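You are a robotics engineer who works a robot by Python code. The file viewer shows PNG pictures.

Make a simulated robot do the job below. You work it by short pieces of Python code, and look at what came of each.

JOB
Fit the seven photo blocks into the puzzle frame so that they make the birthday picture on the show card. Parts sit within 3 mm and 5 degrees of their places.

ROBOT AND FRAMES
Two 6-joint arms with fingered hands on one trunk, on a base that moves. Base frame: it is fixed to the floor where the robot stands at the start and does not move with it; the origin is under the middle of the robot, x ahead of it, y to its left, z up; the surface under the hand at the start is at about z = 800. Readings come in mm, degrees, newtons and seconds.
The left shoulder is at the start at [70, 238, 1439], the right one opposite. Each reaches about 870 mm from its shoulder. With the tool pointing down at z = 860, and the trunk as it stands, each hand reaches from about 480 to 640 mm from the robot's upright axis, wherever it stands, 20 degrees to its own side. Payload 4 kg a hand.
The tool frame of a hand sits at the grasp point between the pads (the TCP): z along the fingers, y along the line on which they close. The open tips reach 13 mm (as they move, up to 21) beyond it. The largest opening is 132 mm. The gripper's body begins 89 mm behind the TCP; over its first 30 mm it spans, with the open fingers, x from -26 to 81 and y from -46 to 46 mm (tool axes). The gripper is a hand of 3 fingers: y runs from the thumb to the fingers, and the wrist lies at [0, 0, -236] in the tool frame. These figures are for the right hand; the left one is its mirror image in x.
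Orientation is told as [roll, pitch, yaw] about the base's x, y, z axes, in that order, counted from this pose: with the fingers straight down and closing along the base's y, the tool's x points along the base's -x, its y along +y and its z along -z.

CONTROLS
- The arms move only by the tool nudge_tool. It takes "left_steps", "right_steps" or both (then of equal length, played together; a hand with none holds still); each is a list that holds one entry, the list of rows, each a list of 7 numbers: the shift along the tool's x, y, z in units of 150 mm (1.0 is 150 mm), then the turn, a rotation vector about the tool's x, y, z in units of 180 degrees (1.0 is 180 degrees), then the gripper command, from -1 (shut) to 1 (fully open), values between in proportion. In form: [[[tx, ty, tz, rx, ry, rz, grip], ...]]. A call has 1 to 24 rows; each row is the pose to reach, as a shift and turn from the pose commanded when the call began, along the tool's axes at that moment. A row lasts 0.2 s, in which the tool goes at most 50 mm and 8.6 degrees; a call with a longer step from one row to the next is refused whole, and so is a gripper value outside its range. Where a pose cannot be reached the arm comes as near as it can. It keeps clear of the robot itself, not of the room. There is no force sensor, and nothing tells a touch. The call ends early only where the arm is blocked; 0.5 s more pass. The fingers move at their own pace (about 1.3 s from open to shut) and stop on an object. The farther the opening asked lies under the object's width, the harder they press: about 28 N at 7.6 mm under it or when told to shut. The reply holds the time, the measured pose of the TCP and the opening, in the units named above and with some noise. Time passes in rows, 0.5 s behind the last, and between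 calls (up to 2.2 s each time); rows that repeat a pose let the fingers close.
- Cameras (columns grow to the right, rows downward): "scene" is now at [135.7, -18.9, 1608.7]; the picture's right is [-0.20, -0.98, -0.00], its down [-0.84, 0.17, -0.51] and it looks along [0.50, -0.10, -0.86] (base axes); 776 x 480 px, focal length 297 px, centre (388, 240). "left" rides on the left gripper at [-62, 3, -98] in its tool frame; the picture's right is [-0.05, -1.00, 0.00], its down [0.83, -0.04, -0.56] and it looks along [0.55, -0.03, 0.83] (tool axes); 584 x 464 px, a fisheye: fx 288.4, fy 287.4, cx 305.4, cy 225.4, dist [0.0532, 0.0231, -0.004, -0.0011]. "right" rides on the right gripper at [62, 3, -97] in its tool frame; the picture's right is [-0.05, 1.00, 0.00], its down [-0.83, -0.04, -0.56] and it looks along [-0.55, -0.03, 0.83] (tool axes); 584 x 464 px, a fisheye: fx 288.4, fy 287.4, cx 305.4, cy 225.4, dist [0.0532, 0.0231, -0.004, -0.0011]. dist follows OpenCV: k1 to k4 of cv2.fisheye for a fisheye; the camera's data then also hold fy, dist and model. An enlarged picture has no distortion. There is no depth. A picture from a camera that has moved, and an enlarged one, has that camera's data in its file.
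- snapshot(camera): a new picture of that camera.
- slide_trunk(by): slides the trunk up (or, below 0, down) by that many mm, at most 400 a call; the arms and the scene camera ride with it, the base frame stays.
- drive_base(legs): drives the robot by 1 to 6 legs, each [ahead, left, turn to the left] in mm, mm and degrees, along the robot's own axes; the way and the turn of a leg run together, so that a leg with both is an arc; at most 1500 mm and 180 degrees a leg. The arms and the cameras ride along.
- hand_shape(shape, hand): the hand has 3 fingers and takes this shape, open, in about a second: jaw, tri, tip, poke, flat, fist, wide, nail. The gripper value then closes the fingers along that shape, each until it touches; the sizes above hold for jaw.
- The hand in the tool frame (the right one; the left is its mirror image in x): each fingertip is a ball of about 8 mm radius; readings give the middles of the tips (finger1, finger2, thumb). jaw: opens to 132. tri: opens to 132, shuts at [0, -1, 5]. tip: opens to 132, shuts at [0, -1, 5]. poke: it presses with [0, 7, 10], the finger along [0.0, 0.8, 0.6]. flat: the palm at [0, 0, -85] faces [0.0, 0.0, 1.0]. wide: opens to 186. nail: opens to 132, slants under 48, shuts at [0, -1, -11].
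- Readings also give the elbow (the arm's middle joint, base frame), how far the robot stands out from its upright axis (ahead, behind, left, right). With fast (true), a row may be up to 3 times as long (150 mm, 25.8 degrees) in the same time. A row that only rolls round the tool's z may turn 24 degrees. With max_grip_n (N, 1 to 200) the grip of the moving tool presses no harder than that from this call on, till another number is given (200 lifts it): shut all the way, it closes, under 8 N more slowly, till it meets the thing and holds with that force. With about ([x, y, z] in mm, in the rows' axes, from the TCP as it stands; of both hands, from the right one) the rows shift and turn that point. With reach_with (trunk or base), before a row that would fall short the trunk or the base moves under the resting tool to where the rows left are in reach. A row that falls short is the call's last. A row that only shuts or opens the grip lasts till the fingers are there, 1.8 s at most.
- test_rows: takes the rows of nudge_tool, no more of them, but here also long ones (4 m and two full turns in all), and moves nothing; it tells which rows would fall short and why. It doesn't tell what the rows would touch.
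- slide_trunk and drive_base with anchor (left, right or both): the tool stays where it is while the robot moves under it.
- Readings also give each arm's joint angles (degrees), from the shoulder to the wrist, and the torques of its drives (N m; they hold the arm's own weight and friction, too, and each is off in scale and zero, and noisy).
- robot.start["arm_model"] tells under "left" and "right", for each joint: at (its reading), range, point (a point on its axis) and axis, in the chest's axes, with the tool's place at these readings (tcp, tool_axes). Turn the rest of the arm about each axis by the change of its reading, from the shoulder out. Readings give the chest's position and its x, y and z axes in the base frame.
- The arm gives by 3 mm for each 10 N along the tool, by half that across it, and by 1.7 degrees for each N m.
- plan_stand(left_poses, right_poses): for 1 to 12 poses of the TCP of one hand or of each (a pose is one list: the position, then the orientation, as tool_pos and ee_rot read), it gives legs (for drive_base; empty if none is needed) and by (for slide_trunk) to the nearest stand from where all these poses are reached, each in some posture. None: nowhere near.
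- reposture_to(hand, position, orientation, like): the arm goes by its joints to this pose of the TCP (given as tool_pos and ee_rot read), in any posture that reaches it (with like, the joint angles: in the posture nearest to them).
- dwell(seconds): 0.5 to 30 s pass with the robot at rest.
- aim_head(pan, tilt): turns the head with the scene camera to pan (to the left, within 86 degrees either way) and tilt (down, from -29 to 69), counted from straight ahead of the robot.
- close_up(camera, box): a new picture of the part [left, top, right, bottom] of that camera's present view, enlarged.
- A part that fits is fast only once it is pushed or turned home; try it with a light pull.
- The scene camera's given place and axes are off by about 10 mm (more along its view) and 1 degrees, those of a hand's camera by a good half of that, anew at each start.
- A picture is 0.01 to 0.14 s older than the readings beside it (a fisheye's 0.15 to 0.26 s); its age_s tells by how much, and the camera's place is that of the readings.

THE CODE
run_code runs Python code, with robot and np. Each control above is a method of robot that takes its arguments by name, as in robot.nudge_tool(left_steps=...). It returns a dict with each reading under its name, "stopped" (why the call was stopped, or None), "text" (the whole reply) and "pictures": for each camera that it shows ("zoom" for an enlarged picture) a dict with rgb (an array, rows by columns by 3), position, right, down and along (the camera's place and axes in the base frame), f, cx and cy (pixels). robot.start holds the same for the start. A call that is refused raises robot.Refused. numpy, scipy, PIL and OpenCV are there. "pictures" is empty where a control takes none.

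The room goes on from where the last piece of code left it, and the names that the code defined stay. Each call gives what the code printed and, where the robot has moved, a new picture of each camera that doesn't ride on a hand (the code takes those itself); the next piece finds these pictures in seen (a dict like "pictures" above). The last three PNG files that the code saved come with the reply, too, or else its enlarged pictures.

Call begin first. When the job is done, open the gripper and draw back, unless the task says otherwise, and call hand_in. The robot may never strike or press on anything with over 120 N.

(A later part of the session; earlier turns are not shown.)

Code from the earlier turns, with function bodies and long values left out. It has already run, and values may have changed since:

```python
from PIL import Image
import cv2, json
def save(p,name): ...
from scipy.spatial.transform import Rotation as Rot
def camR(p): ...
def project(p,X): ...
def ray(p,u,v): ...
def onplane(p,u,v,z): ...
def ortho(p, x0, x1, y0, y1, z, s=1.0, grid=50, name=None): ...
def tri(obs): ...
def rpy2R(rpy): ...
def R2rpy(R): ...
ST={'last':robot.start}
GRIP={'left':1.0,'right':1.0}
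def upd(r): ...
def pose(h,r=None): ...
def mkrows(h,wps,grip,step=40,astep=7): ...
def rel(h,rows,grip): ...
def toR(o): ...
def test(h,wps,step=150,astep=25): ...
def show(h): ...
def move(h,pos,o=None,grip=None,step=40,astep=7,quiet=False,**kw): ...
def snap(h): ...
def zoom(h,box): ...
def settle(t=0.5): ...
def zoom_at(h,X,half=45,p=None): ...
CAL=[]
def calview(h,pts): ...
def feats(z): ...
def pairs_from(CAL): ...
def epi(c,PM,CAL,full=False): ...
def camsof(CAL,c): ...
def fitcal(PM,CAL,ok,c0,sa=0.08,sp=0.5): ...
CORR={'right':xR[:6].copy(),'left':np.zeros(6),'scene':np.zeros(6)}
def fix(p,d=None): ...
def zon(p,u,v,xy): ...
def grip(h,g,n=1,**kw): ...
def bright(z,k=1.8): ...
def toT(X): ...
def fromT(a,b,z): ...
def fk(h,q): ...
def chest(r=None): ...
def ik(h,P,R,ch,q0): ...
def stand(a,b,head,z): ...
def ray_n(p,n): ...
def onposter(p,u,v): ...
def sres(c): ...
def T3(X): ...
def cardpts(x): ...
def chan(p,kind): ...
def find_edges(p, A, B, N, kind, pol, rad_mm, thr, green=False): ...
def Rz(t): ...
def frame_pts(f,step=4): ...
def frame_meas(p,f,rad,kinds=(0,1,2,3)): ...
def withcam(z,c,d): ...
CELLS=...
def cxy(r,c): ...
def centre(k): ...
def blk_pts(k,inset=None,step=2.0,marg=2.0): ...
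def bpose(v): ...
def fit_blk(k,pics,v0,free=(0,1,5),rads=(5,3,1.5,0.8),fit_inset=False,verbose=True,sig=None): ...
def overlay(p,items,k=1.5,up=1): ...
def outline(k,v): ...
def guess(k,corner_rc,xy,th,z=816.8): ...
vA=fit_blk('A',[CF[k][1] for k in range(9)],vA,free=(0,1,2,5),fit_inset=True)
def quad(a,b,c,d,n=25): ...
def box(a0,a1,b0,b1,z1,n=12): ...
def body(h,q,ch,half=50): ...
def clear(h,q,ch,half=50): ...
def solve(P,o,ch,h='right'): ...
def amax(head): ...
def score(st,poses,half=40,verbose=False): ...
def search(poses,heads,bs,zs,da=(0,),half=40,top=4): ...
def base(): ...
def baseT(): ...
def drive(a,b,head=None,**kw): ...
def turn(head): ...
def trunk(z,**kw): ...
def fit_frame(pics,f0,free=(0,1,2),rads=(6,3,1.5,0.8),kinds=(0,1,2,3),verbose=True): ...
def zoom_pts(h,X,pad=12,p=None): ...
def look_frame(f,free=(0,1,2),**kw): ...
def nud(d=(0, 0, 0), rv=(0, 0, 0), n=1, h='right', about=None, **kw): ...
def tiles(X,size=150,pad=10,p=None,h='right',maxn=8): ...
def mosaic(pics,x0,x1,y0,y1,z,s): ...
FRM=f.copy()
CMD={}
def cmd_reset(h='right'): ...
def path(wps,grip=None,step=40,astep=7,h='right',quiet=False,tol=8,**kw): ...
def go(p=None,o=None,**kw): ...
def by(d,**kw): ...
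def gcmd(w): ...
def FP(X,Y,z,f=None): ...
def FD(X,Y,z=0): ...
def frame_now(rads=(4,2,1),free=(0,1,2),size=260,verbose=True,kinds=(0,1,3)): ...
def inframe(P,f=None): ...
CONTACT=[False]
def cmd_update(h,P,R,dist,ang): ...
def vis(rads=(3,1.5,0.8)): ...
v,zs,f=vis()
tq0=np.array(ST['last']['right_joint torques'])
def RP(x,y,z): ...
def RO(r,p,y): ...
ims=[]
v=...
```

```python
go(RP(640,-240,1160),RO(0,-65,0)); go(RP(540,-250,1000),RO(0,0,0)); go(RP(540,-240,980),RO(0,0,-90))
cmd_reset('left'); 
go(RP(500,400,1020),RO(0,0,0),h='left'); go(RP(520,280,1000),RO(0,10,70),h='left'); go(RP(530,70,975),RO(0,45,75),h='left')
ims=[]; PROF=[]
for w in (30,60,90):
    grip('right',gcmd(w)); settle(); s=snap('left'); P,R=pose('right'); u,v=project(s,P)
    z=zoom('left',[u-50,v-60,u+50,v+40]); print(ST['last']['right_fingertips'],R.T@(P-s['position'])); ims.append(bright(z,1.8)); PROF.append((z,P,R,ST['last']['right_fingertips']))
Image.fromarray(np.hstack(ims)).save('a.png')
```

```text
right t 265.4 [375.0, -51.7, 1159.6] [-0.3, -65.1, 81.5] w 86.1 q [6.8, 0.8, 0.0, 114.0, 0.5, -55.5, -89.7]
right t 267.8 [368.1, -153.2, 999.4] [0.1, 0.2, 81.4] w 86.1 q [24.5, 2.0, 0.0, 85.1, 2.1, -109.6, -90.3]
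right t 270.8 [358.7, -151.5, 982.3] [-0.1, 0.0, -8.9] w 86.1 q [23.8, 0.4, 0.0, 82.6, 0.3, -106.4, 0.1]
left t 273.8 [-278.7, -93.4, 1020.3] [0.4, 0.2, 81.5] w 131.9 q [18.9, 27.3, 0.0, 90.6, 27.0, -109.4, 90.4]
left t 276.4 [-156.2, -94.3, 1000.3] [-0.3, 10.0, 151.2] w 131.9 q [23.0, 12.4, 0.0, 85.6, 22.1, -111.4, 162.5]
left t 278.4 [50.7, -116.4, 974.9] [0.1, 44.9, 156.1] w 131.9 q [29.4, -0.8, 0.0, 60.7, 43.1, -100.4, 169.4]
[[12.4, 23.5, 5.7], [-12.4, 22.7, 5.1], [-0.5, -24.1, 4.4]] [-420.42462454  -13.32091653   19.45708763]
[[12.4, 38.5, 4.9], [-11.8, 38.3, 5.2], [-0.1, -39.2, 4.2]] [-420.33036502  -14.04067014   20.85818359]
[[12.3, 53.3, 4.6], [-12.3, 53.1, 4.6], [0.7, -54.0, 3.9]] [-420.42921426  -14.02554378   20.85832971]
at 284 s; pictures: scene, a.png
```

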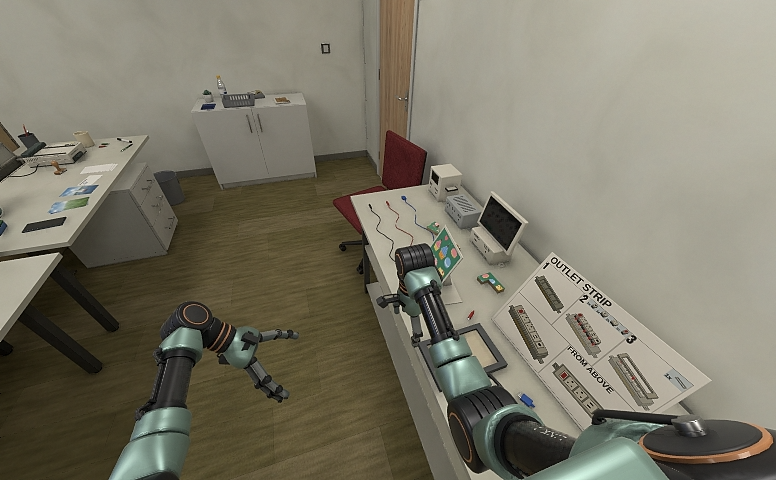

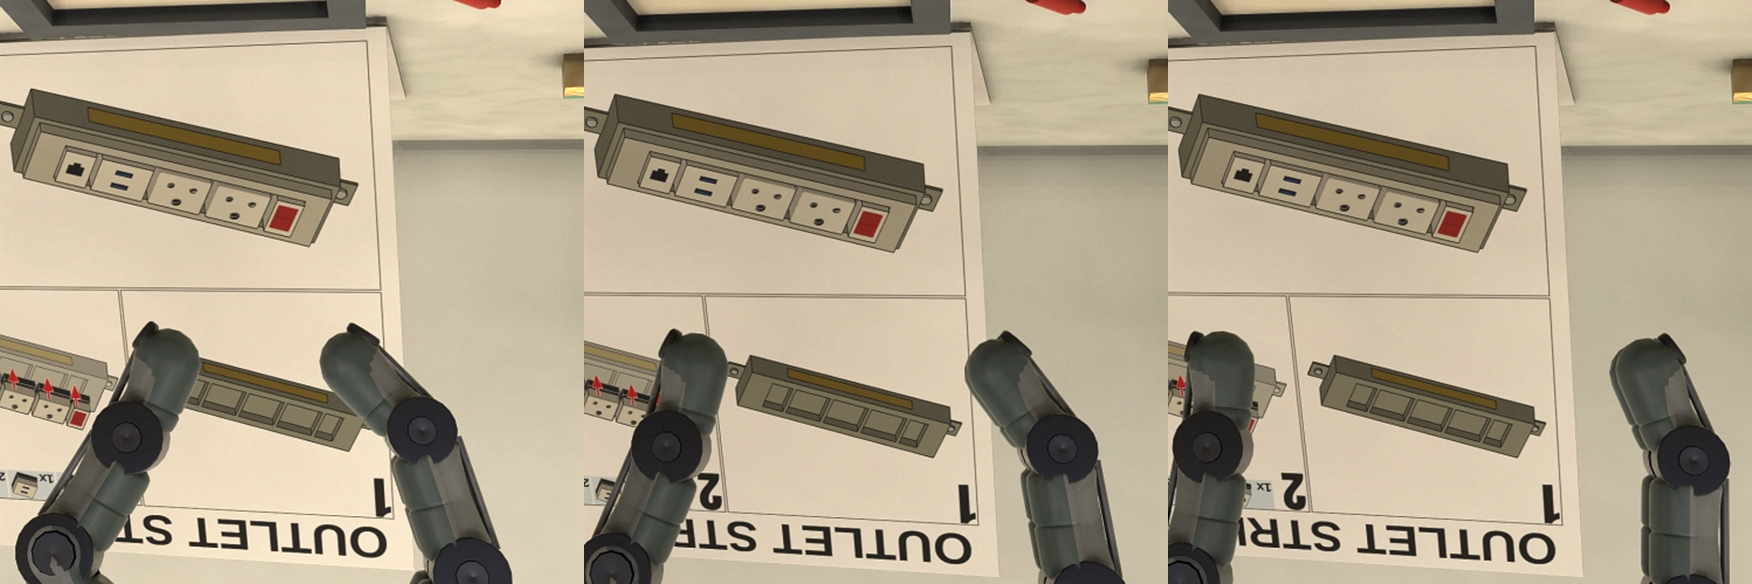

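```python
ZC=6.7; ZB=16.7   # contact point and lowest point along the tool's z, in the camera-calibrated tool frame
go(RP(520,280,1000),RO(0,10,70),h='left'); go(RP(520,300,1000),RO(0,0,0),h='left')
def check(wps,ch=None,q=None,start=None,half=None,verbose=True):
    ch=ch or chest(); q=ST['last']['right_joint angles'] if q is None else q; pc,Rc=start or CMD['right'][:2]; worst=('none',999); we=0
    half=half or (GRIP['right']+1)*33+8
    for p,o in wps:
        p=pc if p is None else np.array(p,float); R=Rc if o is None else toR(o); rv=Rot.from_matrix(Rc.T@R).as_rotvec(); n=max(1,int(np.ceil(max(np.linalg.norm(p-pc)/25,np.degrees(np.linalg.norm(rv))/12)))); w=('none',999); emax=0
        for i in range(1,n+1):
            q,e=ik('right',pc+(p-pc)*i/n,Rc@Rot.from_rotvec(rv*i/n).as_matrix(),ch,q); c=clear('right',q,ch,half); emax=max(emax,e)
            if c[1]<w[1]: w=c
        S=body('right',q,ch)[:24]
        if verbose: print('  to',T3(p),'q',q.round().astype(int),'err',round(emax),'clear',w,'arm low',round((S[:,2]-S[:,3]).min()))
        pc,Rc=p,R; we=max(we,emax)
        if w[1]<worst[1]: worst=w
    return worst,we,q
def safe(wps,minc=25,**kw):
    w,e,q=check(wps,verbose=False)
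    if w[1]<minc or e>3: check(wps); raise RuntimeError('path not clear %s %s'%(w,e))
    path(wps,**kw)
def tilt(yaw,t,dirT=0):  # hand at this yaw, fingers leaning t degrees towards table direction dirT (0 = away from the edge)
    a=np.radians(dirT-8.6); return Rot.from_rotvec(np.radians(t)*np.array([np.sin(a),-np.cos(a),0])).as_matrix()@rpy2R([0,0,yaw])
grip('right',gcmd(75))
go(RP(480,-380,960),[0,0,-14])
for zt in (1490,1420):
    ch=stand(-215,-850,90,zt); print(zt)
    check([(fromT(260,-560,950),[0,0,-14]),(fromT(340,-630,950),[0,0,-14]),(fromT(450,-635,950),tilt(-14,5)),(fromT(560,-635,950),tilt(-14,10))],ch,start=(fromT(165,-370,960),rpy2R([0,0,-14])))
for zt in (1350,1300,1250):
    ch=stand(-215,-850,90,zt); print(zt)
    check([(fromT(590,-635,880),tilt(-14,10)),(fromT(600,-631,818),tilt(-14,10))],ch,q=[10,60,0,30,60,-70,-60],start=(fromT(590,-635,880),tilt(-14,10)))
```

```text
left t 286.6 [-158.9, -92.8, 999.2] [-0.2, 10.1, 151.0] w 131.9 q [23.4, 12.3, 0.0, 84.7, 22.1, -111.3, 162.1]
left t 289.4 [-177.2, -90.3, 1000.2] [-0.1, 0.0, 81.5] w 131.9 q [20.9, 10.2, 0.0, 89.8, 10.3, -110.6, 90.1]
right t 292.1 [487.2, -231.5, 960.3] [0.1, 0.1, -14.0] w 75.5 q [13.0, 23.5, 0.0, 89.1, 23.5, -102.1, 4.8]
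1490
  to [ 260. -560.  950.] q [-30  57   0 102  52 -67  16] err 0 clear ('strip', 94) arm low 1134
  to [ 340. -630.  950.] q [-63  90   0  96  79 -28  18] err 5 clear ('poster', 66) arm low 1131
  to [ 450. -635.  950.] q [-52  80   0  78  88 -36  -8] err 5 clear ('poster', 33) arm low 1133
  to [ 560. -635.  950.] q [-21  65   0  49  76 -51 -34] err 0 clear ('poster', 38) arm low 1131
1420
  to [ 260. -560.  950.] q [-46  90   0 111  70 -50  34] err 9 clear ('strip', 91) arm low 1130
  to [ 340. -630.  950.] q [-51  90   0  96  85 -49  13] err 52 clear ('poster', 38) arm low 1100
  to [ 450. -635.  950.] q [-53  90   0  74 104 -45 -15] err 52 clear ('poster', 3) arm low 1109
  to [ 560. -635.  950.] q [-58  90   0  60 117 -38 -33] err 37 clear ('poster', 31) arm low 1127
1350
  to [ 590. -635.  880.] q [-36  79   0  52  97 -49 -36] err 0 clear ('wall', 56) arm low 1061
  to [ 600. -631.  818.] q [  4  60   0  24  67 -56 -53] err 0 clear ('wall', 46) arm low 999
1300
  to [ 590. -635.  880.] q [-50  90   0  50 120 -49 -42] err 16 clear ('wall', 42) arm low 1056
  to [ 600. -631.  818.] q [-19  71   0  44  84 -56 -41] err 5 clear ('wall', 46) arm low 999
1250
  to [ 590. -635.  880.] q [-40  90   0  44 115 -63 -45] err 33 clear ('wall', 26) arm low 1054
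  to [ 600. -631.  818.] q [-53  90   0  51 121 -45 -42] err 24 clear ('wall', 31) arm low 997
at 292 s; pictures: scene
```

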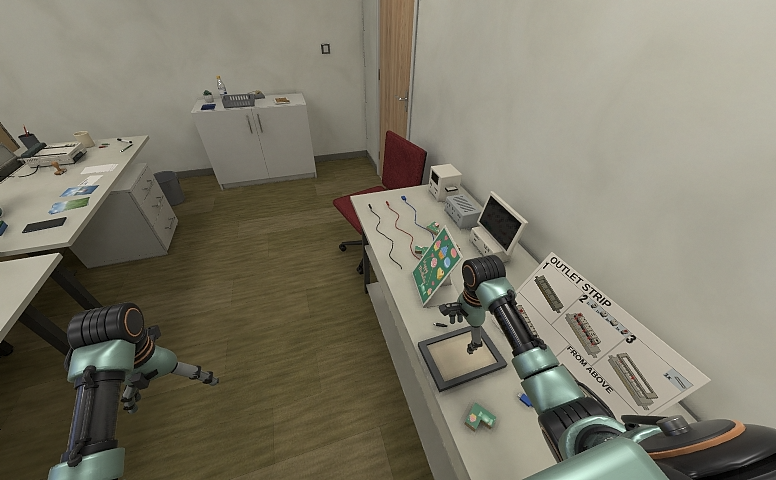

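```python
def Trunk(z,**kw): trunk(z,**kw); cmd_reset()
def Drive(a,b,head=90,**kw): drive(a,b,head,**kw); cmd_reset()
Trunk(1488); by([0,0,-80])
Drive(-250,-860); Drive(-218,-860)
wps=[(fromT(260,-560,915),[0,0,-14]),(fromT(340,-640,915),[0,0,-14]),(fromT(450,-645,915),tilt(-14,5))]
check(wps); safe(wps); settle()
p=fix(snap('right')); save(p,'a.png'); ortho(p,700,1020,-830,-540,817.5,3,20,'b.png');
```

```text
chest [41.1, -645.6, 1488.2] tcp [ 102. -218. 1011.]
right t 294.3 [488.0, -231.4, 930.7] [0.0, 0.0, -14.0] w 75.5 q [12.8, 19.3, 0.0, 75.7, 18.9, -89.2, 0.4]
base [-249.4 -860.4   89.7] tcp [ 131.5 -378.9  930. ] chest z 1486.8
base [-218.7 -858.7   90. ] tcp [ 164. -376.  929.] chest z 1488.0
  to [ 260. -560.  915.] q [-24  48   0  96  47 -69  10] err 0 clear ('strip', 65) arm low 1099
  to [ 340. -640.  915.] q [-47  69   0  92  67 -44   8] err 0 clear ('poster', 61) arm low 1099
  to [ 450. -645.  915.] q [-39  67   0  73  75 -45 -12] err 0 clear ('poster', 40) arm low 1098
right t 300.8 [767.0, -704.4, 914.3] [0.4, -5.0, -14.1] w 75.5 q [-39.5, 67.3, 0.0, 73.0, 75.5, -44.2, -11.8]
at 301 s; pictures: scene, a.png, b.png
```

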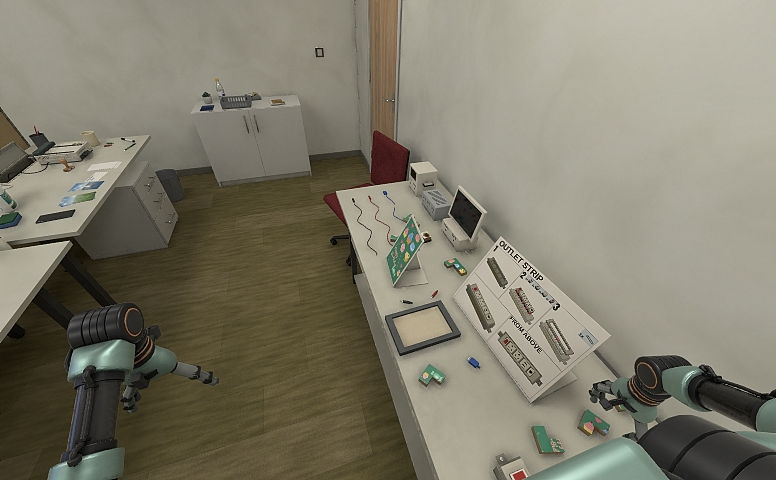

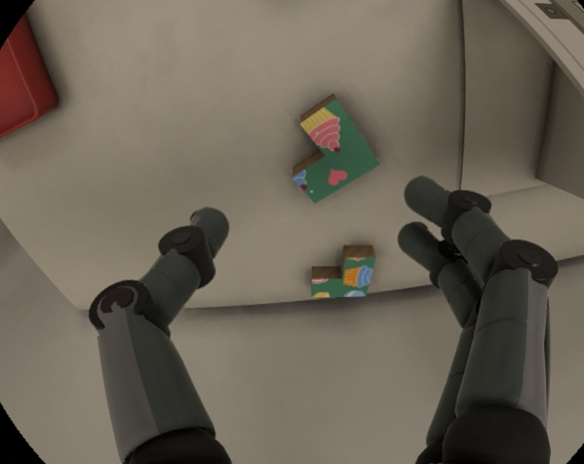

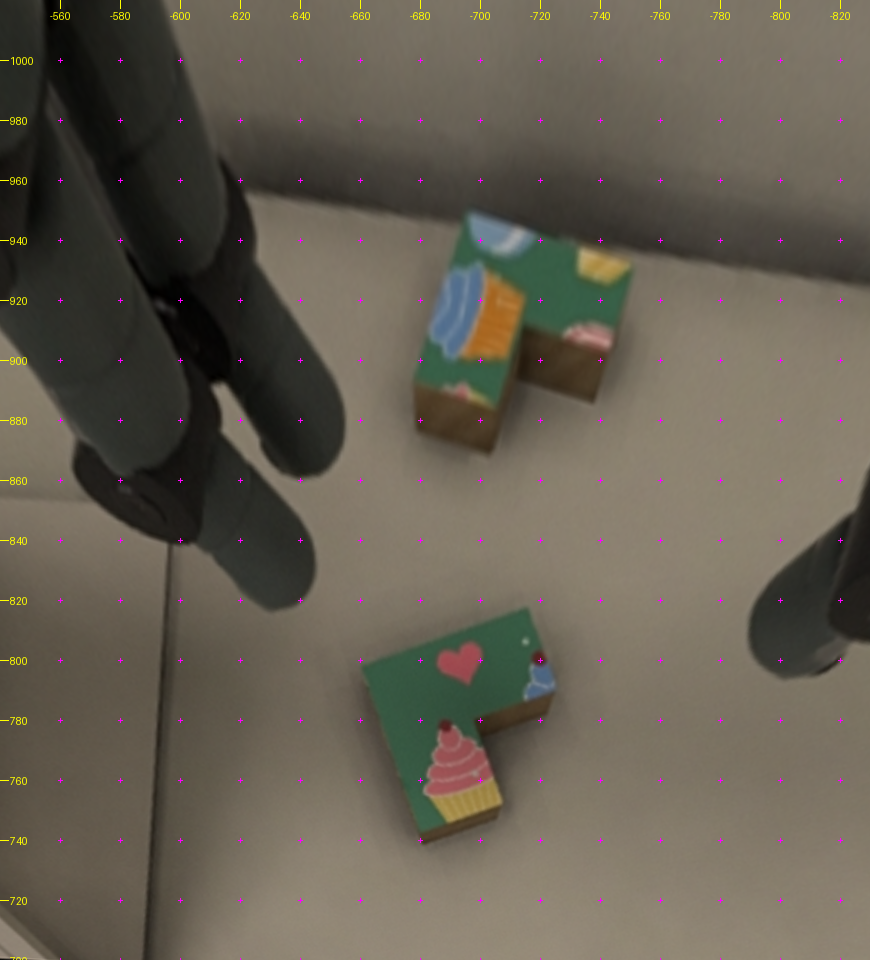

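```python
BL={'A':vA.copy()}
def see_blk(k,v,free=(0,1,2,5),rads=(4,2,1,0.6),show_=None,sig=None,size=220,**kw):
    ps=tiles(outline(k,v),size=size,pad=18); v=fit_blk(k,ps,v,free=free,rads=rads,sig=sig,**kw)
    if show_: Image.fromarray(np.hstack([overlay(p,[(outline(k,v),(255,0,255))]) for p in ps])).save(show_)
    return v
BL['D']=see_blk('D',guess('D',(1,3),(949,-696),73,817.5),show_='a.png')
BL['C']=see_blk('C',guess('C',(0,0),(798,-660),19.5,817.5),show_='b.png')
print(T3(BL['D']),T3(BL['C']))
def grasp_pose(k,v,rc,ydir,depth=3.5,t=0):
    # rc: grip centre in cell units; ydir: direction from thumb to fingers in the picture (0 up, 90 left, ...); t: lean about the closing axis
    p,R=bpose(v); c=p+R@(cxy(*rc)-centre(k)-[0,0,depth])
    Rt=R@rpy2R([0,0,ydir-90])@Rot.from_euler('y',t,degrees=True).as_matrix()
    return c-Rt[:,2]*ZC,Rt
for t in (-8,8):
    P,R=grasp_pose('D',BL['D'],(2,2.45),0,depth=5,t=t); print(t,T3(P),R2rpy(R).round(1),R[:,2].round(2))
```

```text
fit D [ 920.5  -711.57  816.03    0.      0.     72.14    0.27] n 79 of 112 med 0.022 inl 0.99
fit C [ 783.81 -691.55  816.44    0.      0.     19.59    0.27] n 88 of 112 med 0.019 inl 1.0
[ 601.3 -628.7  816. ] [ 463.1 -629.4  816. ]
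-8 [ 607.9 -634.9  818. ] [  0.   -8.  -17.9] [ 0.13 -0.04 -0.99]
8 [ 609.8 -635.2  818. ] [ -0.    8.  -17.9] [-0.13  0.04 -0.99]
at 301 s; pictures: a.png, b.png
```

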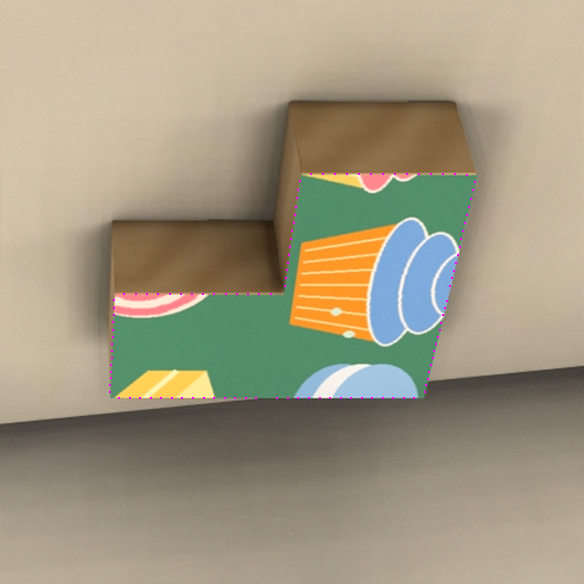

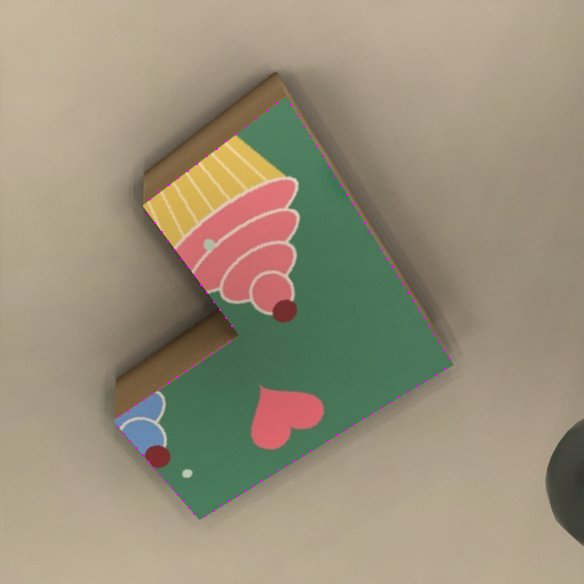

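```python
Pg_,Rg=grasp_pose('D',BL['D'],(2,2.35),0,depth=4.3,t=-8)
ch=chest()
w,e,q=check([(fromT(545,-637,915),Rg)],ch)
ch2=(ch[0]-[0,0,50],ch[1]); w,e,q=check([(fromT(570,-637,880),Rg)],ch2,q,(fromT(545,-637,865),Rg))
for dz in (110,130,150):
    ch3=(ch[0]-[0,0,dz],ch[1]); print(dz); check([(fromT(570,-637,880),Rg),(Pg_+[0,0,45],Rg),(Pg_,Rg)],ch3,q,(fromT(570,-637,880),Rg))
```

```text
to [ 545. -637.  915.] q [ -9  58   0  39  68 -55 -36] err 0 clear ('poster', 50) arm low 1097
  to [ 570. -637.  880.] q [  1  58   0  28  66 -57 -45] err 0 clear ('poster', 71) arm low 1062
110
  to [ 570. -637.  880.] q [-24  71   0  50  84 -56 -32] err 0 clear ('wall', 71) arm low 1062
  to [ 605.  -634.4  863. ] q [ 19  60   0  11  59 -59 -57] err 1 clear ('wall', 38) arm low 1046
  to [ 605.  -634.4  818. ] q [ 16  56   0  11  60 -52 -56] err 17 clear ('wall', 44) arm low 1005
130
  to [ 570. -637.  880.] q [-34  77   0  54  94 -52 -30] err 0 clear ('wall', 71) arm low 1062
  to [ 605.  -634.4  863. ] q [  2  64   0  27  69 -62 -47] err 0 clear ('wall', 36) arm low 1045
  to [ 605.  -634.4  818. ] q [ 17  58   0  11  60 -55 -56] err 10 clear ('wall', 38) arm low 1003
150
  to [ 570. -637.  880.] q [-55  90   0  56 119 -43 -33] err 2 clear ('wall', 70) arm low 1061
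  to [ 605.  -634.4  863. ] q [ -7  68   0  35  77 -63 -43] err 0 clear ('wall', 36) arm low 1045
  to [ 605.  -634.4  818. ] q [ 18  60   0  11  59 -58 -57] err 3 clear ('wall', 36) arm low 1001
at 301 s; pictures: none, as the robot has not moved
```

```python
Pg_,Rg=grasp_pose('D',BL['D'],(2,2.33),0,depth=4.5,t=-10)
grip('right',gcmd(80))
safe([(fromT(545,-637,915),Rg)])
Trunk(1438); safe([(fromT(572,-637,905),Rg)])
Trunk(1388); safe([(fromT(598,-636,900),Rg)],minc=15)
Trunk(1348); safe([(Pg_+[0,0,55],Rg)],minc=15)
Trunk(1333); settle()
BL['D']=see_blk('D',BL['D'])
p=fix(snap('right')); Image.fromarray(overlay(p,[(outline('D',BL['D']),(255,0,255))],up=2)).save('a.png')
Pg_,Rg=grasp_pose('D',BL['D'],(2,2.33),0,depth=4.5,t=-10); check([(Pg_,Rg)]); show('right')
```

```text
right t 303.6 [862.1, -710.7, 917.8] [0.0, -9.9, -17.9] w 78.9 q [-14.8, 59.4, 0.0, 45.9, 68.1, -52.8, -29.7]
chest [78.0, -815.1, 1438.0] tcp [ 543.5 -636.8  865. ]
right t 305.6 [891.9, -715.9, 904.6] [0.2, -10.1, -18.0] w 78.9 q [-14.1, 63.8, 0.0, 43.1, 73.2, -55.2, -33.9]
chest [77.5, -813.9, 1387.4] tcp [ 572.7 -636.1  856. ]
right t 307.5 [918.0, -719.1, 899.3] [0.1, -10.0, -17.9] w 78.9 q [-15.8, 69.5, 0.0, 42.0, 79.8, -57.9, -36.9]
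chest [77.7, -813.5, 1346.7] tcp [ 598.6 -636.1  862. ]
right t 309.4 [923.8, -717.2, 872.5] [0.1, -10.1, -17.9] w 78.9 q [-15.6, 70.8, 0.0, 41.6, 80.7, -58.8, -37.4]
chest [78.2, -814.9, 1334.6] tcp [ 604.6 -633.3  858. ]
fit D [ 919.83 -712.47  816.12    0.      0.     72.21    0.27] n 79 of 112 med 0.025 inl 0.97
  to [ 603.6 -635.2  818. ] q [  4  61   0  25  65 -59 -47] err 0 clear ('wall', 39) arm low 999
right t 310.8 [923.1, -716.4, 857.6] [-0.1, -9.9, -17.3] w 78.9 q [-15.0, 70.5, 0.0, 41.3, 80.4, -59.1, -38.2]
at 311 s; pictures: scene, a.png
```

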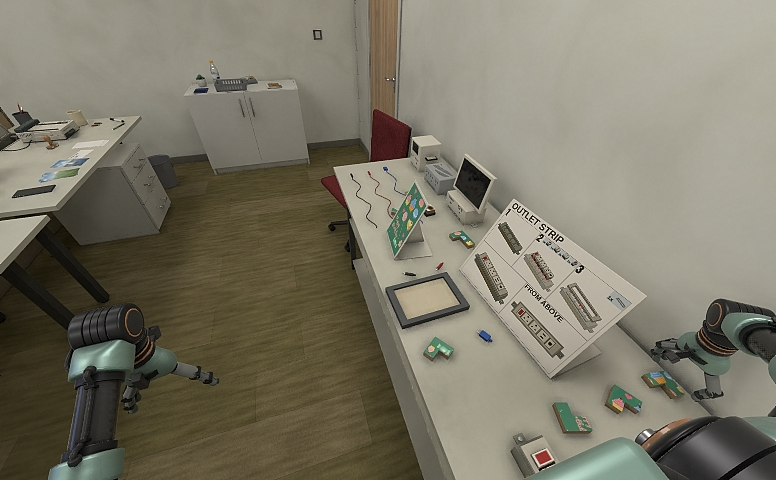

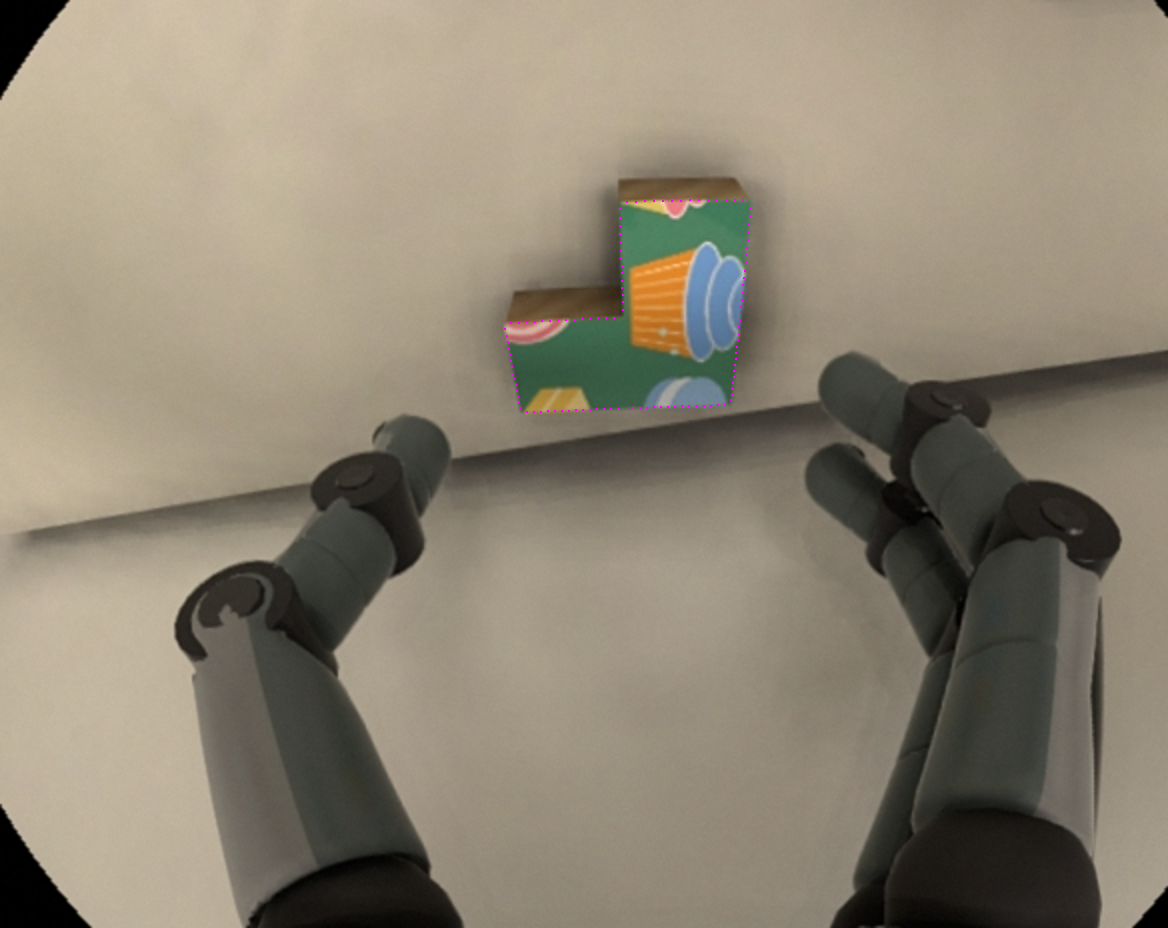

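```python
def approach(k,rc,ydir,depth=3.5,t=0,tol=(1.2,1.5,0.8),tries=8):
    P,R=grasp_pose(k,BL[k],rc,ydir,depth,t); go(P+[0,0,8],R,step=15,quiet=True); go(P,R,step=5,quiet=True)
    for i in range(tries):
        settle(); v=see_blk(k,BL[k],verbose=False,rads=(3,1.5,0.7)); P,R=grasp_pose(k,v,rc,ydir,depth,t); Pm,Rm=pose('right')
        e=Rm.T@(P-Pm); ea=np.degrees(Rot.from_matrix(R@Rm.T).as_rotvec()); print('  err in tool axes',e.round(2),ea.round(2))
        if (abs(e)<np.array(tol)).all() and abs(ea).max()<1.0: BL[k]=v; return True
        d=Rm@e*0.6
        if np.linalg.norm(d)<0.8: d*=0.8/np.linalg.norm(d)
        CONTACT[0]=True; go(CMD['right'][0]+d,Rot.from_rotvec(np.radians(ea)*0.6).as_matrix()@CMD['right'][1],quiet=True); CONTACT[0]=False
    BL[k]=v; return False
HOLD={}
def v_of(p,R):
    yaw,pit,rol=Rot.from_matrix(R).as_euler('ZYX',degrees=True); return np.r_[p,rol,pit,yaw]
def held_v(tcp=None):
    P,R=tcp or pose('right'); return v_of(P+R@HOLD['p'],R@HOLD['R'])
def set_hold(k,v,tcp=None):
    P,R=tcp or pose('right'); p,Rb=bpose(v); HOLD.update(k=k,p=R.T@(p-P),R=R.T@Rb)
def see_held(show_=None,rads=(3,1.5,0.7),verbose=True):
    k=HOLD['k']; old=dict(HOLD); v=see_blk(k,held_v(),free=range(6),rads=rads,show_=show_,verbose=verbose); set_hold(k,v)
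    if verbose: print('  in hand: moved',(HOLD['p']-old['p']).round(2),np.degrees(Rot.from_matrix(HOLD['R']@old['R'].T).as_rotvec()).round(2),'p',HOLD['p'].round(2))
    return v
ok_=approach('D',(2,2.33),0,4.5,-10)
p=fix(snap('right')); Image.fromarray(overlay(p,[(outline('D',BL['D']),(255,0,255))],up=2)).save('a.png')
if ok_:
    set_hold('D',BL['D']); grip('right',gcmd(66)); r=grip('right',-1,n=3,max_grip_n=12); settle(); print(r['right_grip_width'],r['right_fingertips'])
    see_held('b.png')
```

```text
err in tool axes [-0.6   1.67 -1.65] [ 0.16 -0.16  0.24]
  err in tool axes [1.18 0.82 0.21] [-0.22 -0.03  0.17]
54.6 [[12.2, 35.1, 5.1], [-12.1, 35.6, 5.4], [0.0, -36.4, 3.8]]
fit D [ 920.08 -711.45  818.27   -0.08    0.64   72.      0.27] n 59 of 112 med 0.012 inl 0.95
  in hand: moved [-0.1  -0.72 -0.87] [ 0.67 -0.08  0.08] p [5.14 5.08 0.78]
at 317 s; pictures: scene, a.png, b.png
```

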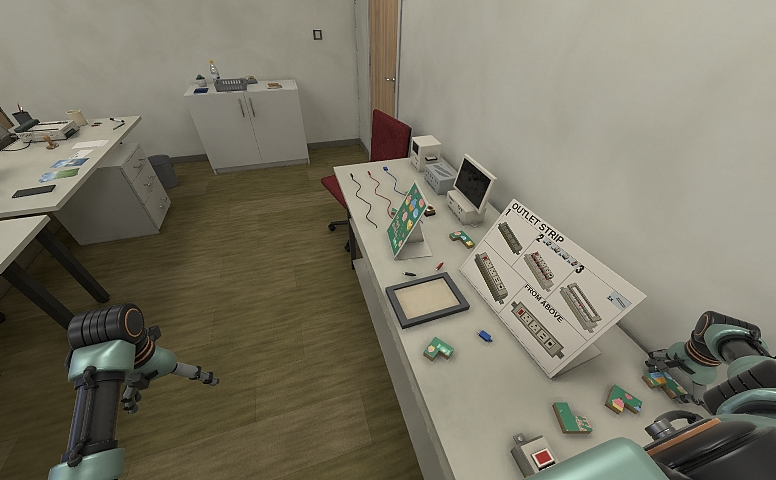

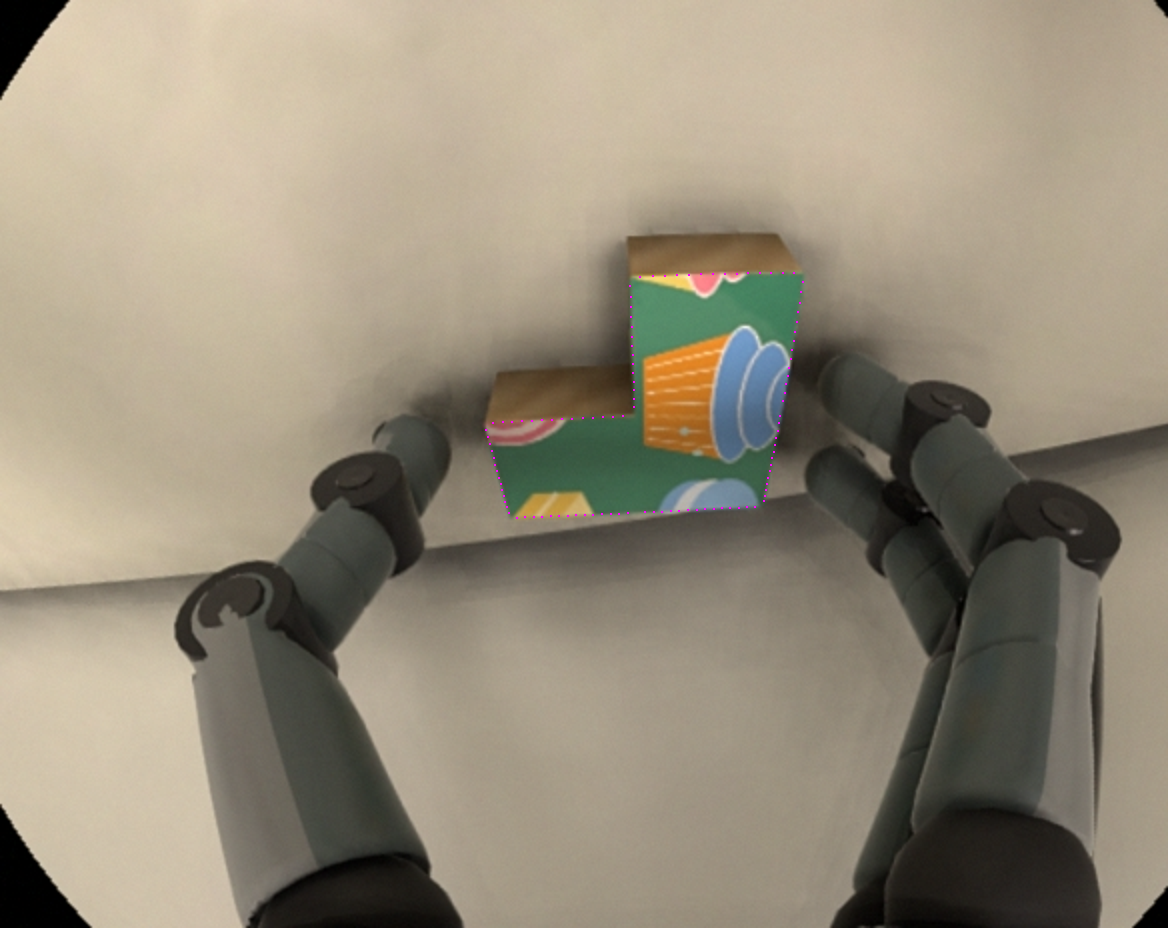

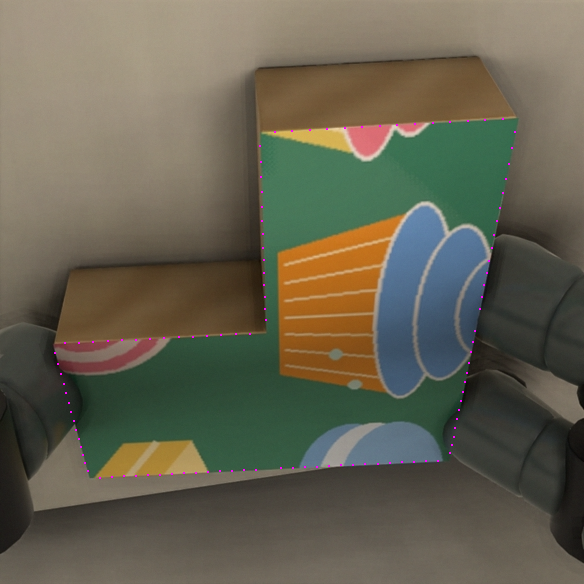

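```python
by([0,0,35],step=10); settle(); see_held()
Trunk(1388); safe([(fromT(572,-637,890),None)],minc=15)
Trunk(1438); safe([(fromT(545,-640,890),None)]); 
Trunk(1488); safe([(fromT(450,-648,915),None),(fromT(340,-642,915),None),(fromT(260,-560,915),None),(fromT(170,-400,915),None)])
settle(); see_held('a.png'); print(ST['last']['right_grip_width'])
```

```text
right t 318.5 [922.2, -717.8, 854.3] [0.2, -9.9, -18.0] w 54.6 q [-14.5, 69.9, 0.0, 40.6, 80.0, -58.7, -38.3]
fit D [ 919.9  -711.77  853.39   -0.11    0.6    71.94    0.27] n 64 of 112 med 0.018 inl 0.94
  in hand: moved [-0.82  0.2  -0.69] [-0.03 -0.03  0.07] p [4.31 5.28 0.09]
chest [77.6, -814.5, 1387.2] tcp [ 604.6 -635.   908. ]
right t 320.9 [890.1, -716.3, 890.5] [0.4, -10.1, -18.0] w 54.6 q [-30.5, 73.9, 0.0, 53.6, 86.9, -51.1, -27.4]
chest [76.7, -814.0, 1440.2] tcp [ 572.2 -636.6  942. ]
right t 323.5 [863.3, -716.0, 890.1] [0.2, -9.9, -18.0] w 54.6 q [-22.9, 64.5, 0.0, 52.0, 74.5, -51.3, -26.0]
chest [78.0, -814.1, 1486.9] tcp [ 546.2 -641.3  936. ]
right t 328.6 [529.2, -420.5, 912.5] [0.2, -10.0, -18.0] w 54.6 q [8.9, 15.7, 0.0, 78.5, 5.6, -88.5, 6.7]
fit D [ 526.56 -415.45  911.14   -0.38    0.28   71.93    0.27] n 72 of 112 med 0.034 inl 0.94
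  in hand: moved [ 0.09 -1.45  0.53] [-0.31 -0.17  0.07] p [4.4  3.83 0.61]
54.6
at 329 s; pictures: scene, a.png
```

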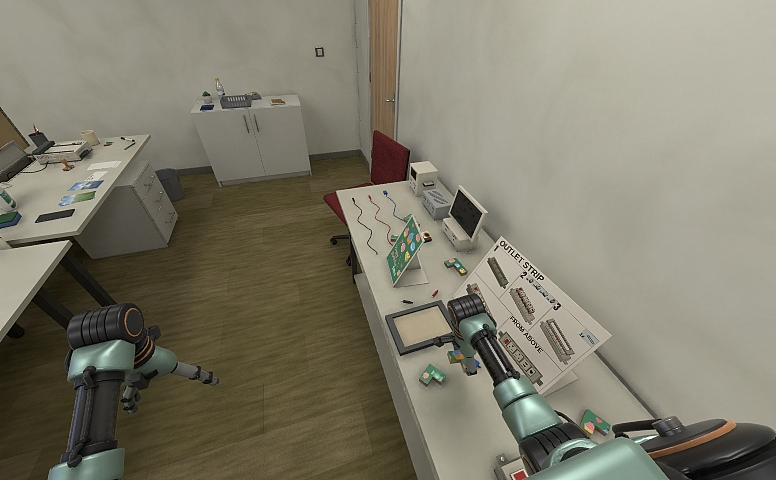

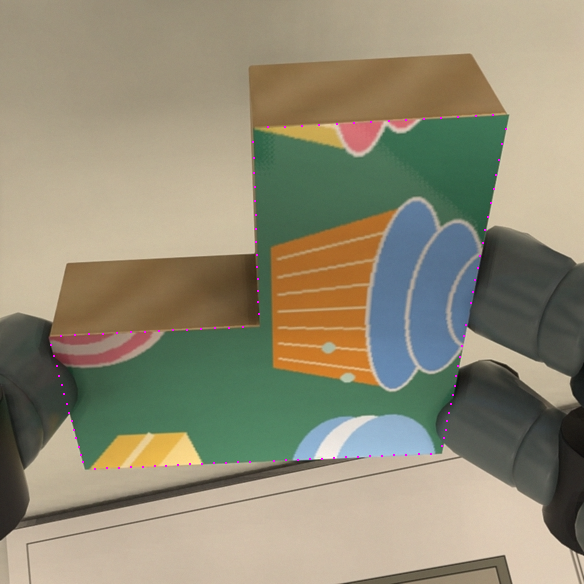

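```python
offs=np.array([p['tcp'][1].T@(p['position']-p['tcp'][0]) for p,_ in CAL]); print(offs.round(2),offs.mean(0),offs.std(0))
Rtc=Rot.from_matrix([p['tcp'][1].T@camR(p) for p,_ in CAL]).mean().as_matrix(); Ptc=offs.mean(0)
c=CORR['right']; RTC=Rtc@Rot.from_rotvec(np.radians(c[:3])).as_matrix(); PTC=Ptc+Rtc@c[3:6]
def tcp_of(p):
    assert p.get('fixed'); R=camR(p)@RTC.T; return p['position']-R@PTC,R
LASTPS=[None]
def see_blk(k,v,free=(0,1,2,5),rads=(4,2,1,0.6),show_=None,sig=None,size=220,**kw):
    ps=tiles(outline(k,v),size=size,pad=18); v=fit_blk(k,ps,v,free=free,rads=rads,sig=sig,**kw); LASTPS[0]=ps
    if show_: Image.fromarray(np.hstack([overlay(p,[(outline(k,v),(255,0,255))]) for p in ps])).save(show_)
    return v
def see_held(show_=None,rads=(3,1.5,0.7),verbose=True):
    k=HOLD['k']; old=dict(HOLD); v=see_blk(k,held_v(),free=range(6),rads=rads,show_=show_,verbose=verbose); set_hold(k,v,tcp_of(LASTPS[0][0]))
    if verbose: print('  in hand: moved',(HOLD['p']-old['p']).round(2),np.degrees(Rot.from_matrix(HOLD['R']@old['R'].T).as_rotvec()).round(2),'p',HOLD['p'].round(2))
    return v
see_held()
Drive(-240,-720); settle(); see_held()
def tcp_for(k,dX=0,dY=0,h=0,f=None,dth=0):
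    # TCP pose that puts the held block at its place in the frame, offset by dX (up), dY (left), with its underside h over the floor
    f=FRM if f is None else f; c=centre(k); p=FP(c[0]+dX,c[1]+dY,f[8]+18+h,f); Rb=Rz(f[2]+dth)
    R=Rb@HOLD['R'].T; return p-R@HOLD['p'],R
P,R=tcp_for('D',h=70); print(R2rpy(R)); check([(P,R),tcp_for('D',h=0)]); safe([(P,R)]); settle(); see_held()
def frame_vis(size=240,free=(0,1,2,7),rads=(3,1.5,0.8),kinds=(0,1,3),f0=None,verbose=False):
    f0=FRM if f0 is None else f0; ps=tiles(frame_pts(f0)[0],size=size); return fit_frame(ps,f0,free=free,rads=rads,kinds=kinds,verbose=verbose),ps
f,ps=frame_vis(rads=(6,3,1.5,0.8),verbose=True); print(FRM[:3])
Image.fromarray(np.hstack([overlay(p,[(frame_pts(f)[0],(255,0,255))]) for p in ps])).save('a.png')
def vis():
    settle(); f,ps=frame_vis(); return inframe(tcp_of(ps[0])[0],f)-[0,0,f[8]]
CONTACT[0]=True; v0=vis(); cum=np.zeros(3)
for d in ([1,0,0],[1,0,0],[0,-1,0],[0,-0.6,0],[-2,0,0],[0,0,-2],[0,0,-5],[0,0,-10]):
    by(FD(*d),quiet=True); cum+=d; print(d,'vis-cmd',(vis()-v0-cum).round(2))
CONTACT[0]=False
```

```text
[[ 61.04   4.38 -97.43]
 [ 60.24   2.91 -97.68]
 [ 63.13   4.07 -97.65]
 [ 61.91   4.15 -97.12]
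 [ 62.65   3.19 -96.54]
 [ 62.04   2.33 -97.93]
 [ 60.89   3.23 -98.2 ]
 [ 63.1    4.14 -97.76]
 [ 62.21   3.26 -97.49]] [ 61.91118409   3.51865423 -97.53302208] [0.95195941 0.65632424 0.45371951]
fit D [ 526.55 -415.45  911.14   -0.38    0.31   71.93    0.27] n 72 of 112 med 0.033 inl 0.93
  in hand: moved [0.47 0.66 0.18] [ 0.14 -0.03 -0.07] p [4.87 4.48 0.79]
base [-239.6 -718.2   90.1] tcp [ 147.9 -258.4  911. ] chest z 1487.1
fit D [ 525.15 -272.11  910.09   -0.29    0.37   72.09    0.27] n 71 of 112 med 0.034 inl 0.96
  in hand: moved [ 0.01  0.01 -0.03] [-0.05  0.03 -0.01] p [4.89 4.49 0.76]
[  0.57945015  -9.61081454 -97.13657468]
  to [ 164.  -213.8  900. ] q [ 31  17   0  43  12 -85  77] err 0 clear ('card', 93) arm low 1081
  to [ 164.  -213.8  830. ] q [ 42  15   0  11   9 -61  73] err 12 clear ('card', 93) arm low 1018
right t 334.6 [550.7, -235.6, 901.1] [1.0, -9.6, -97.3] w 54.6 q [29.4, 16.9, 0.0, 46.3, 12.0, -86.3, 77.4]
fit D [ 556.12 -230.31  899.77    0.04   -0.32   -7.23    0.27] n 47 of 112 med 0.025 inl 0.96
  in hand: moved [ 0.08 -0.01 -0.01] [-0.04  0.    0.07] p [4.97 4.48 0.75]
frame [ 522.6  -220.73   -7.08  819.04] n 184 med 0.122 inl 0.85
[ 521.07068892 -222.48084168   -7.08793083]
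[1, 0, 0] vis-cmd [-0.51 -0.48  0.45]
[1, 0, 0] vis-cmd [-0.56 -0.19  0.47]
[0, -1, 0] vis-cmd [-0.74  0.26  0.18]
[0, -0.6, 0] vis-cmd [-0.77 -1.22 -0.28]
[-2, 0, 0] vis-cmd [-0.67 -0.83 -0.26]
[0, 0, -2] vis-cmd [ 0.18 -0.89  0.02]
[0, 0, -5] vis-cmd [-0.42 -0.68 -0.5 ]
[0, 0, -10] vis-cmd [-0.21 -1.34 -0.32]
at 344 s; pictures: scene, a.png
```

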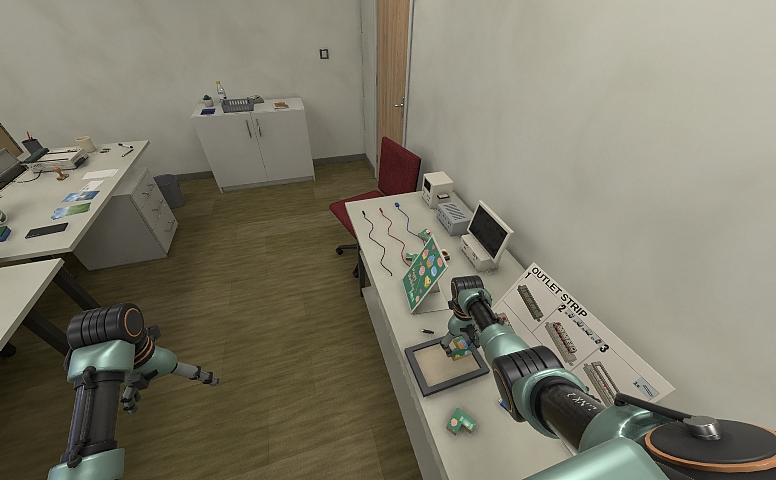

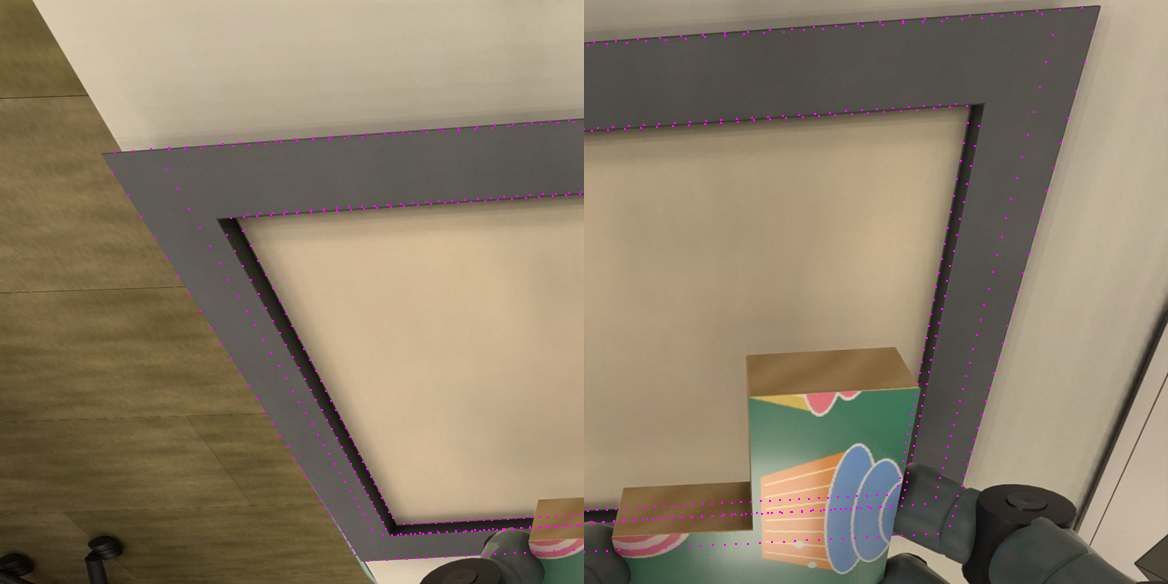

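```python
PLACED={}   # frame-relative offsets (dX,dY,dth) of the blocks already in
def placed_v(k,f=None,off=None):
    f=FRM if f is None else f; d=PLACED[k] if off is None else off; c=centre(k); return np.r_[FP(c[0]+d[0],c[1]+d[1],f[8]+18,f),0,0,f[2]+d[2]]
def occl(p,f,skip=None,fingers=True):
    H,W=np.asarray(p['rgb']).shape[:2]; m=np.zeros((H,W),np.uint8); tcp=tcp_of(p)
    def hull(X):
        uv=project(p,X)
        if np.isfinite(uv).all(): cv2.fillConvexPoly(m,cv2.convexHull(np.clip(uv,-5000,5000).astype(np.int32)),1)
    vs=[(k,placed_v(k,f),1.8) for k in PLACED if k!=skip]+([(HOLD['k'],held_v(tcp),0.5)] if HOLD and HOLD['k']!=skip else [])
    for k,v,g in vs:
        t,R=bpose(v)
        for r,c in CELLS[k]:
            zb=-18 if (HOLD and k==HOLD['k']) else (-10 if skip is None else 0)
            hull(np.array([t+R@(cxy(r+.5,c+.5)-centre(k)+[sx*(15+g),sy*(15+g),z]) for sx in(-1,1) for sy in(-1,1) for z in (0,zb)]))
    if fingers:
        sph=np.array([[np.cos(a)*np.cos(b),np.sin(a)*np.cos(b),np.sin(b)] for a in np.arange(0,6.2,0.7) for b in (-1.2,-.6,0,.6,1.2)])
        for x,y,z in ST['last']['right_fingertips']:
            s=np.sign(y); w=abs(y); k1=(17.5-(w-22)*0.15) if s>0 else (10-(w-24)*0.2); k2=max(30-(w-22)*0.55,8)
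            ch=[(np.array([x,y,7.]),10.5),(np.array([x,y+s*k1,-12]),13.5),(np.array([x,y+s*k2,-47]),15),(np.array([x,s*40,-68]),15)]
            for (a,ra),(b,rb) in zip(ch[:-1],ch[1:]):
                for u in np.linspace(0,1,5): hull((a+(b-a)*u+sph*(ra+(rb-ra)*u))@tcp[1].T+tcp[0])
    p['_mask']=m; return m
_fe=find_edges
def find_edges(p,A,B,N,kind,pol,rad_mm,thr,green=False):
    uv,n,ok,s_=_fe(p,A,B,N,kind,pol,rad_mm,thr,green)
    if p.get('_mask') is not None:
        m=p['_mask']; a=np.nan_to_num(project(p,A)); ok&=m[np.clip(a[:,1],0,m.shape[0]-1).astype(int),np.clip(a[:,0],0,m.shape[1]-1).astype(int)]==0
    return uv,n,ok,s_
def frame_vis(size=240,free=(0,1,2,7),rads=(3,1.5,0.8),kinds=(0,1,3),verbose=False,show_=None):
    ps=tiles(frame_pts(FRM)[0],size=size)
    for p in ps: occl(p,FRM)
    f=fit_frame(ps,FRM,free=free,rads=rads,kinds=kinds,verbose=verbose)
    if show_:
        ims=[]
        for p in ps:
            idx=frame_meas(p,f,0.5,kinds)[0]; im=overlay(p,[(frame_pts(f)[0],(90,90,255)),(frame_pts(f)[0][idx],(255,0,255))]).copy(); im[p['_mask']>0]=(im[p['_mask']>0]*0.75).astype(np.uint8); ims.append(im)
        while len(ims)>3 and len(ims)%3: ims.append(np.zeros_like(ims[0]))
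        Image.fromarray(np.vstack([np.hstack(ims[i:i+3]) for i in range(0,len(ims),3)])).save(show_)
    return f,ps
def rel_state(k,v,f):
    p,R=bpose(v); q=inframe(p,f); c=centre(k); w=v_of(p,Rz(-f[2])@R)
    return np.array([q[0]-c[0],q[1]-c[1],p[2]-18-f[8],w[3],w[4],w[5]])
def measure(held=True,show_=None,verbose=False):
    settle(); k=HOLD['k']
    if held: see_held(verbose=verbose)
    f,ps=frame_vis(show_=show_,verbose=verbose); FRM[:3]=0.5*FRM[:3]+0.5*f[:3]
    return rel_state(k,held_v(tcp_of(ps[0])),f)
def shift(d,step=6):
    # d: (dX,dY,dz,rx,ry,rz) in frame axes, about the held block's centre
    P,R=CMD['right'][:2]; dR=Rot.from_rotvec(np.radians(FD(*d[3:]))).as_matrix(); c=P+R@HOLD['p']
    CONTACT[0]=True
    try: go(c+FD(*d[:3])+dR@(P-c),dR@R,quiet=True,step=step)
    finally: CONTACT[0]=False
EST={'x':None,'n':0}
def tq(): return np.array(ST['last']['right_joint torques'])
def servo(tgt,tol=(0.4,0.4,0.7,0.5,0.5,0.35),tries=6,fresh=False,show_=None):
    tgt=np.r_[tgt,np.zeros(6-len(tgt))]
    if fresh or EST['x'] is None: EST.update(x=measure(),n=1); print('  start',EST['x'].round(2))
    for i in range(tries):
        d=tgt-EST['x']
        if np.linalg.norm(d[:3])<0.6 and i>0: d[2]+=0.6*(1 if i%2 else -1)
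        shift(d); EST['x']=EST['x']+d
        if np.linalg.norm(d[:3])>8: EST['n']=min(EST['n'],0.3)
        m=measure(show_=show_); EST['n']=min(EST['n']+1,3); EST['x']=EST['x']+(m-EST['x'])/EST['n']; EST['m']=m
        print('  at',m.round(2),'tq',tq()[[0,1,3,4,5]])
        if (abs(m-tgt)<np.array(tol)).all(): return True
    return False
Drive(-240,-620); safe([tcp_for('D',-2.5,0,h=30)])
servo([-2.5,0,14],fresh=True,show_='a.png')
```

```text
base [-240.3 -625.    90. ] tcp [ 164.3 -119.8  884. ] chest z 1487.9
  to [ 161.5 -213.9  860. ] q [ 10  20   0  65  18 -85  80] err 0 clear ('card', 23) arm low 1041
Traceback (most recent call last):
  File "code55", line 69, in <module>
    Drive(-240,-620); safe([tcp_for('D',-2.5,0,h=30)])
                      ~~~~^^^^^^^^^^^^^^^^^^^^^^^^^^^^
  File "code47", line 19, in safe
    if w[1]<minc or e>3: check(wps); raise RuntimeError('path not clear %s %s'%(w,e))
                                     ^^^^^^^^^^^^^^^^^^^^^^^^^^^^^^^^^^^^^^^^^^^^^^^^
RuntimeError: path not clear ('card', 23) 5.266112116815228e-13
at 346 s; pictures: scene
```

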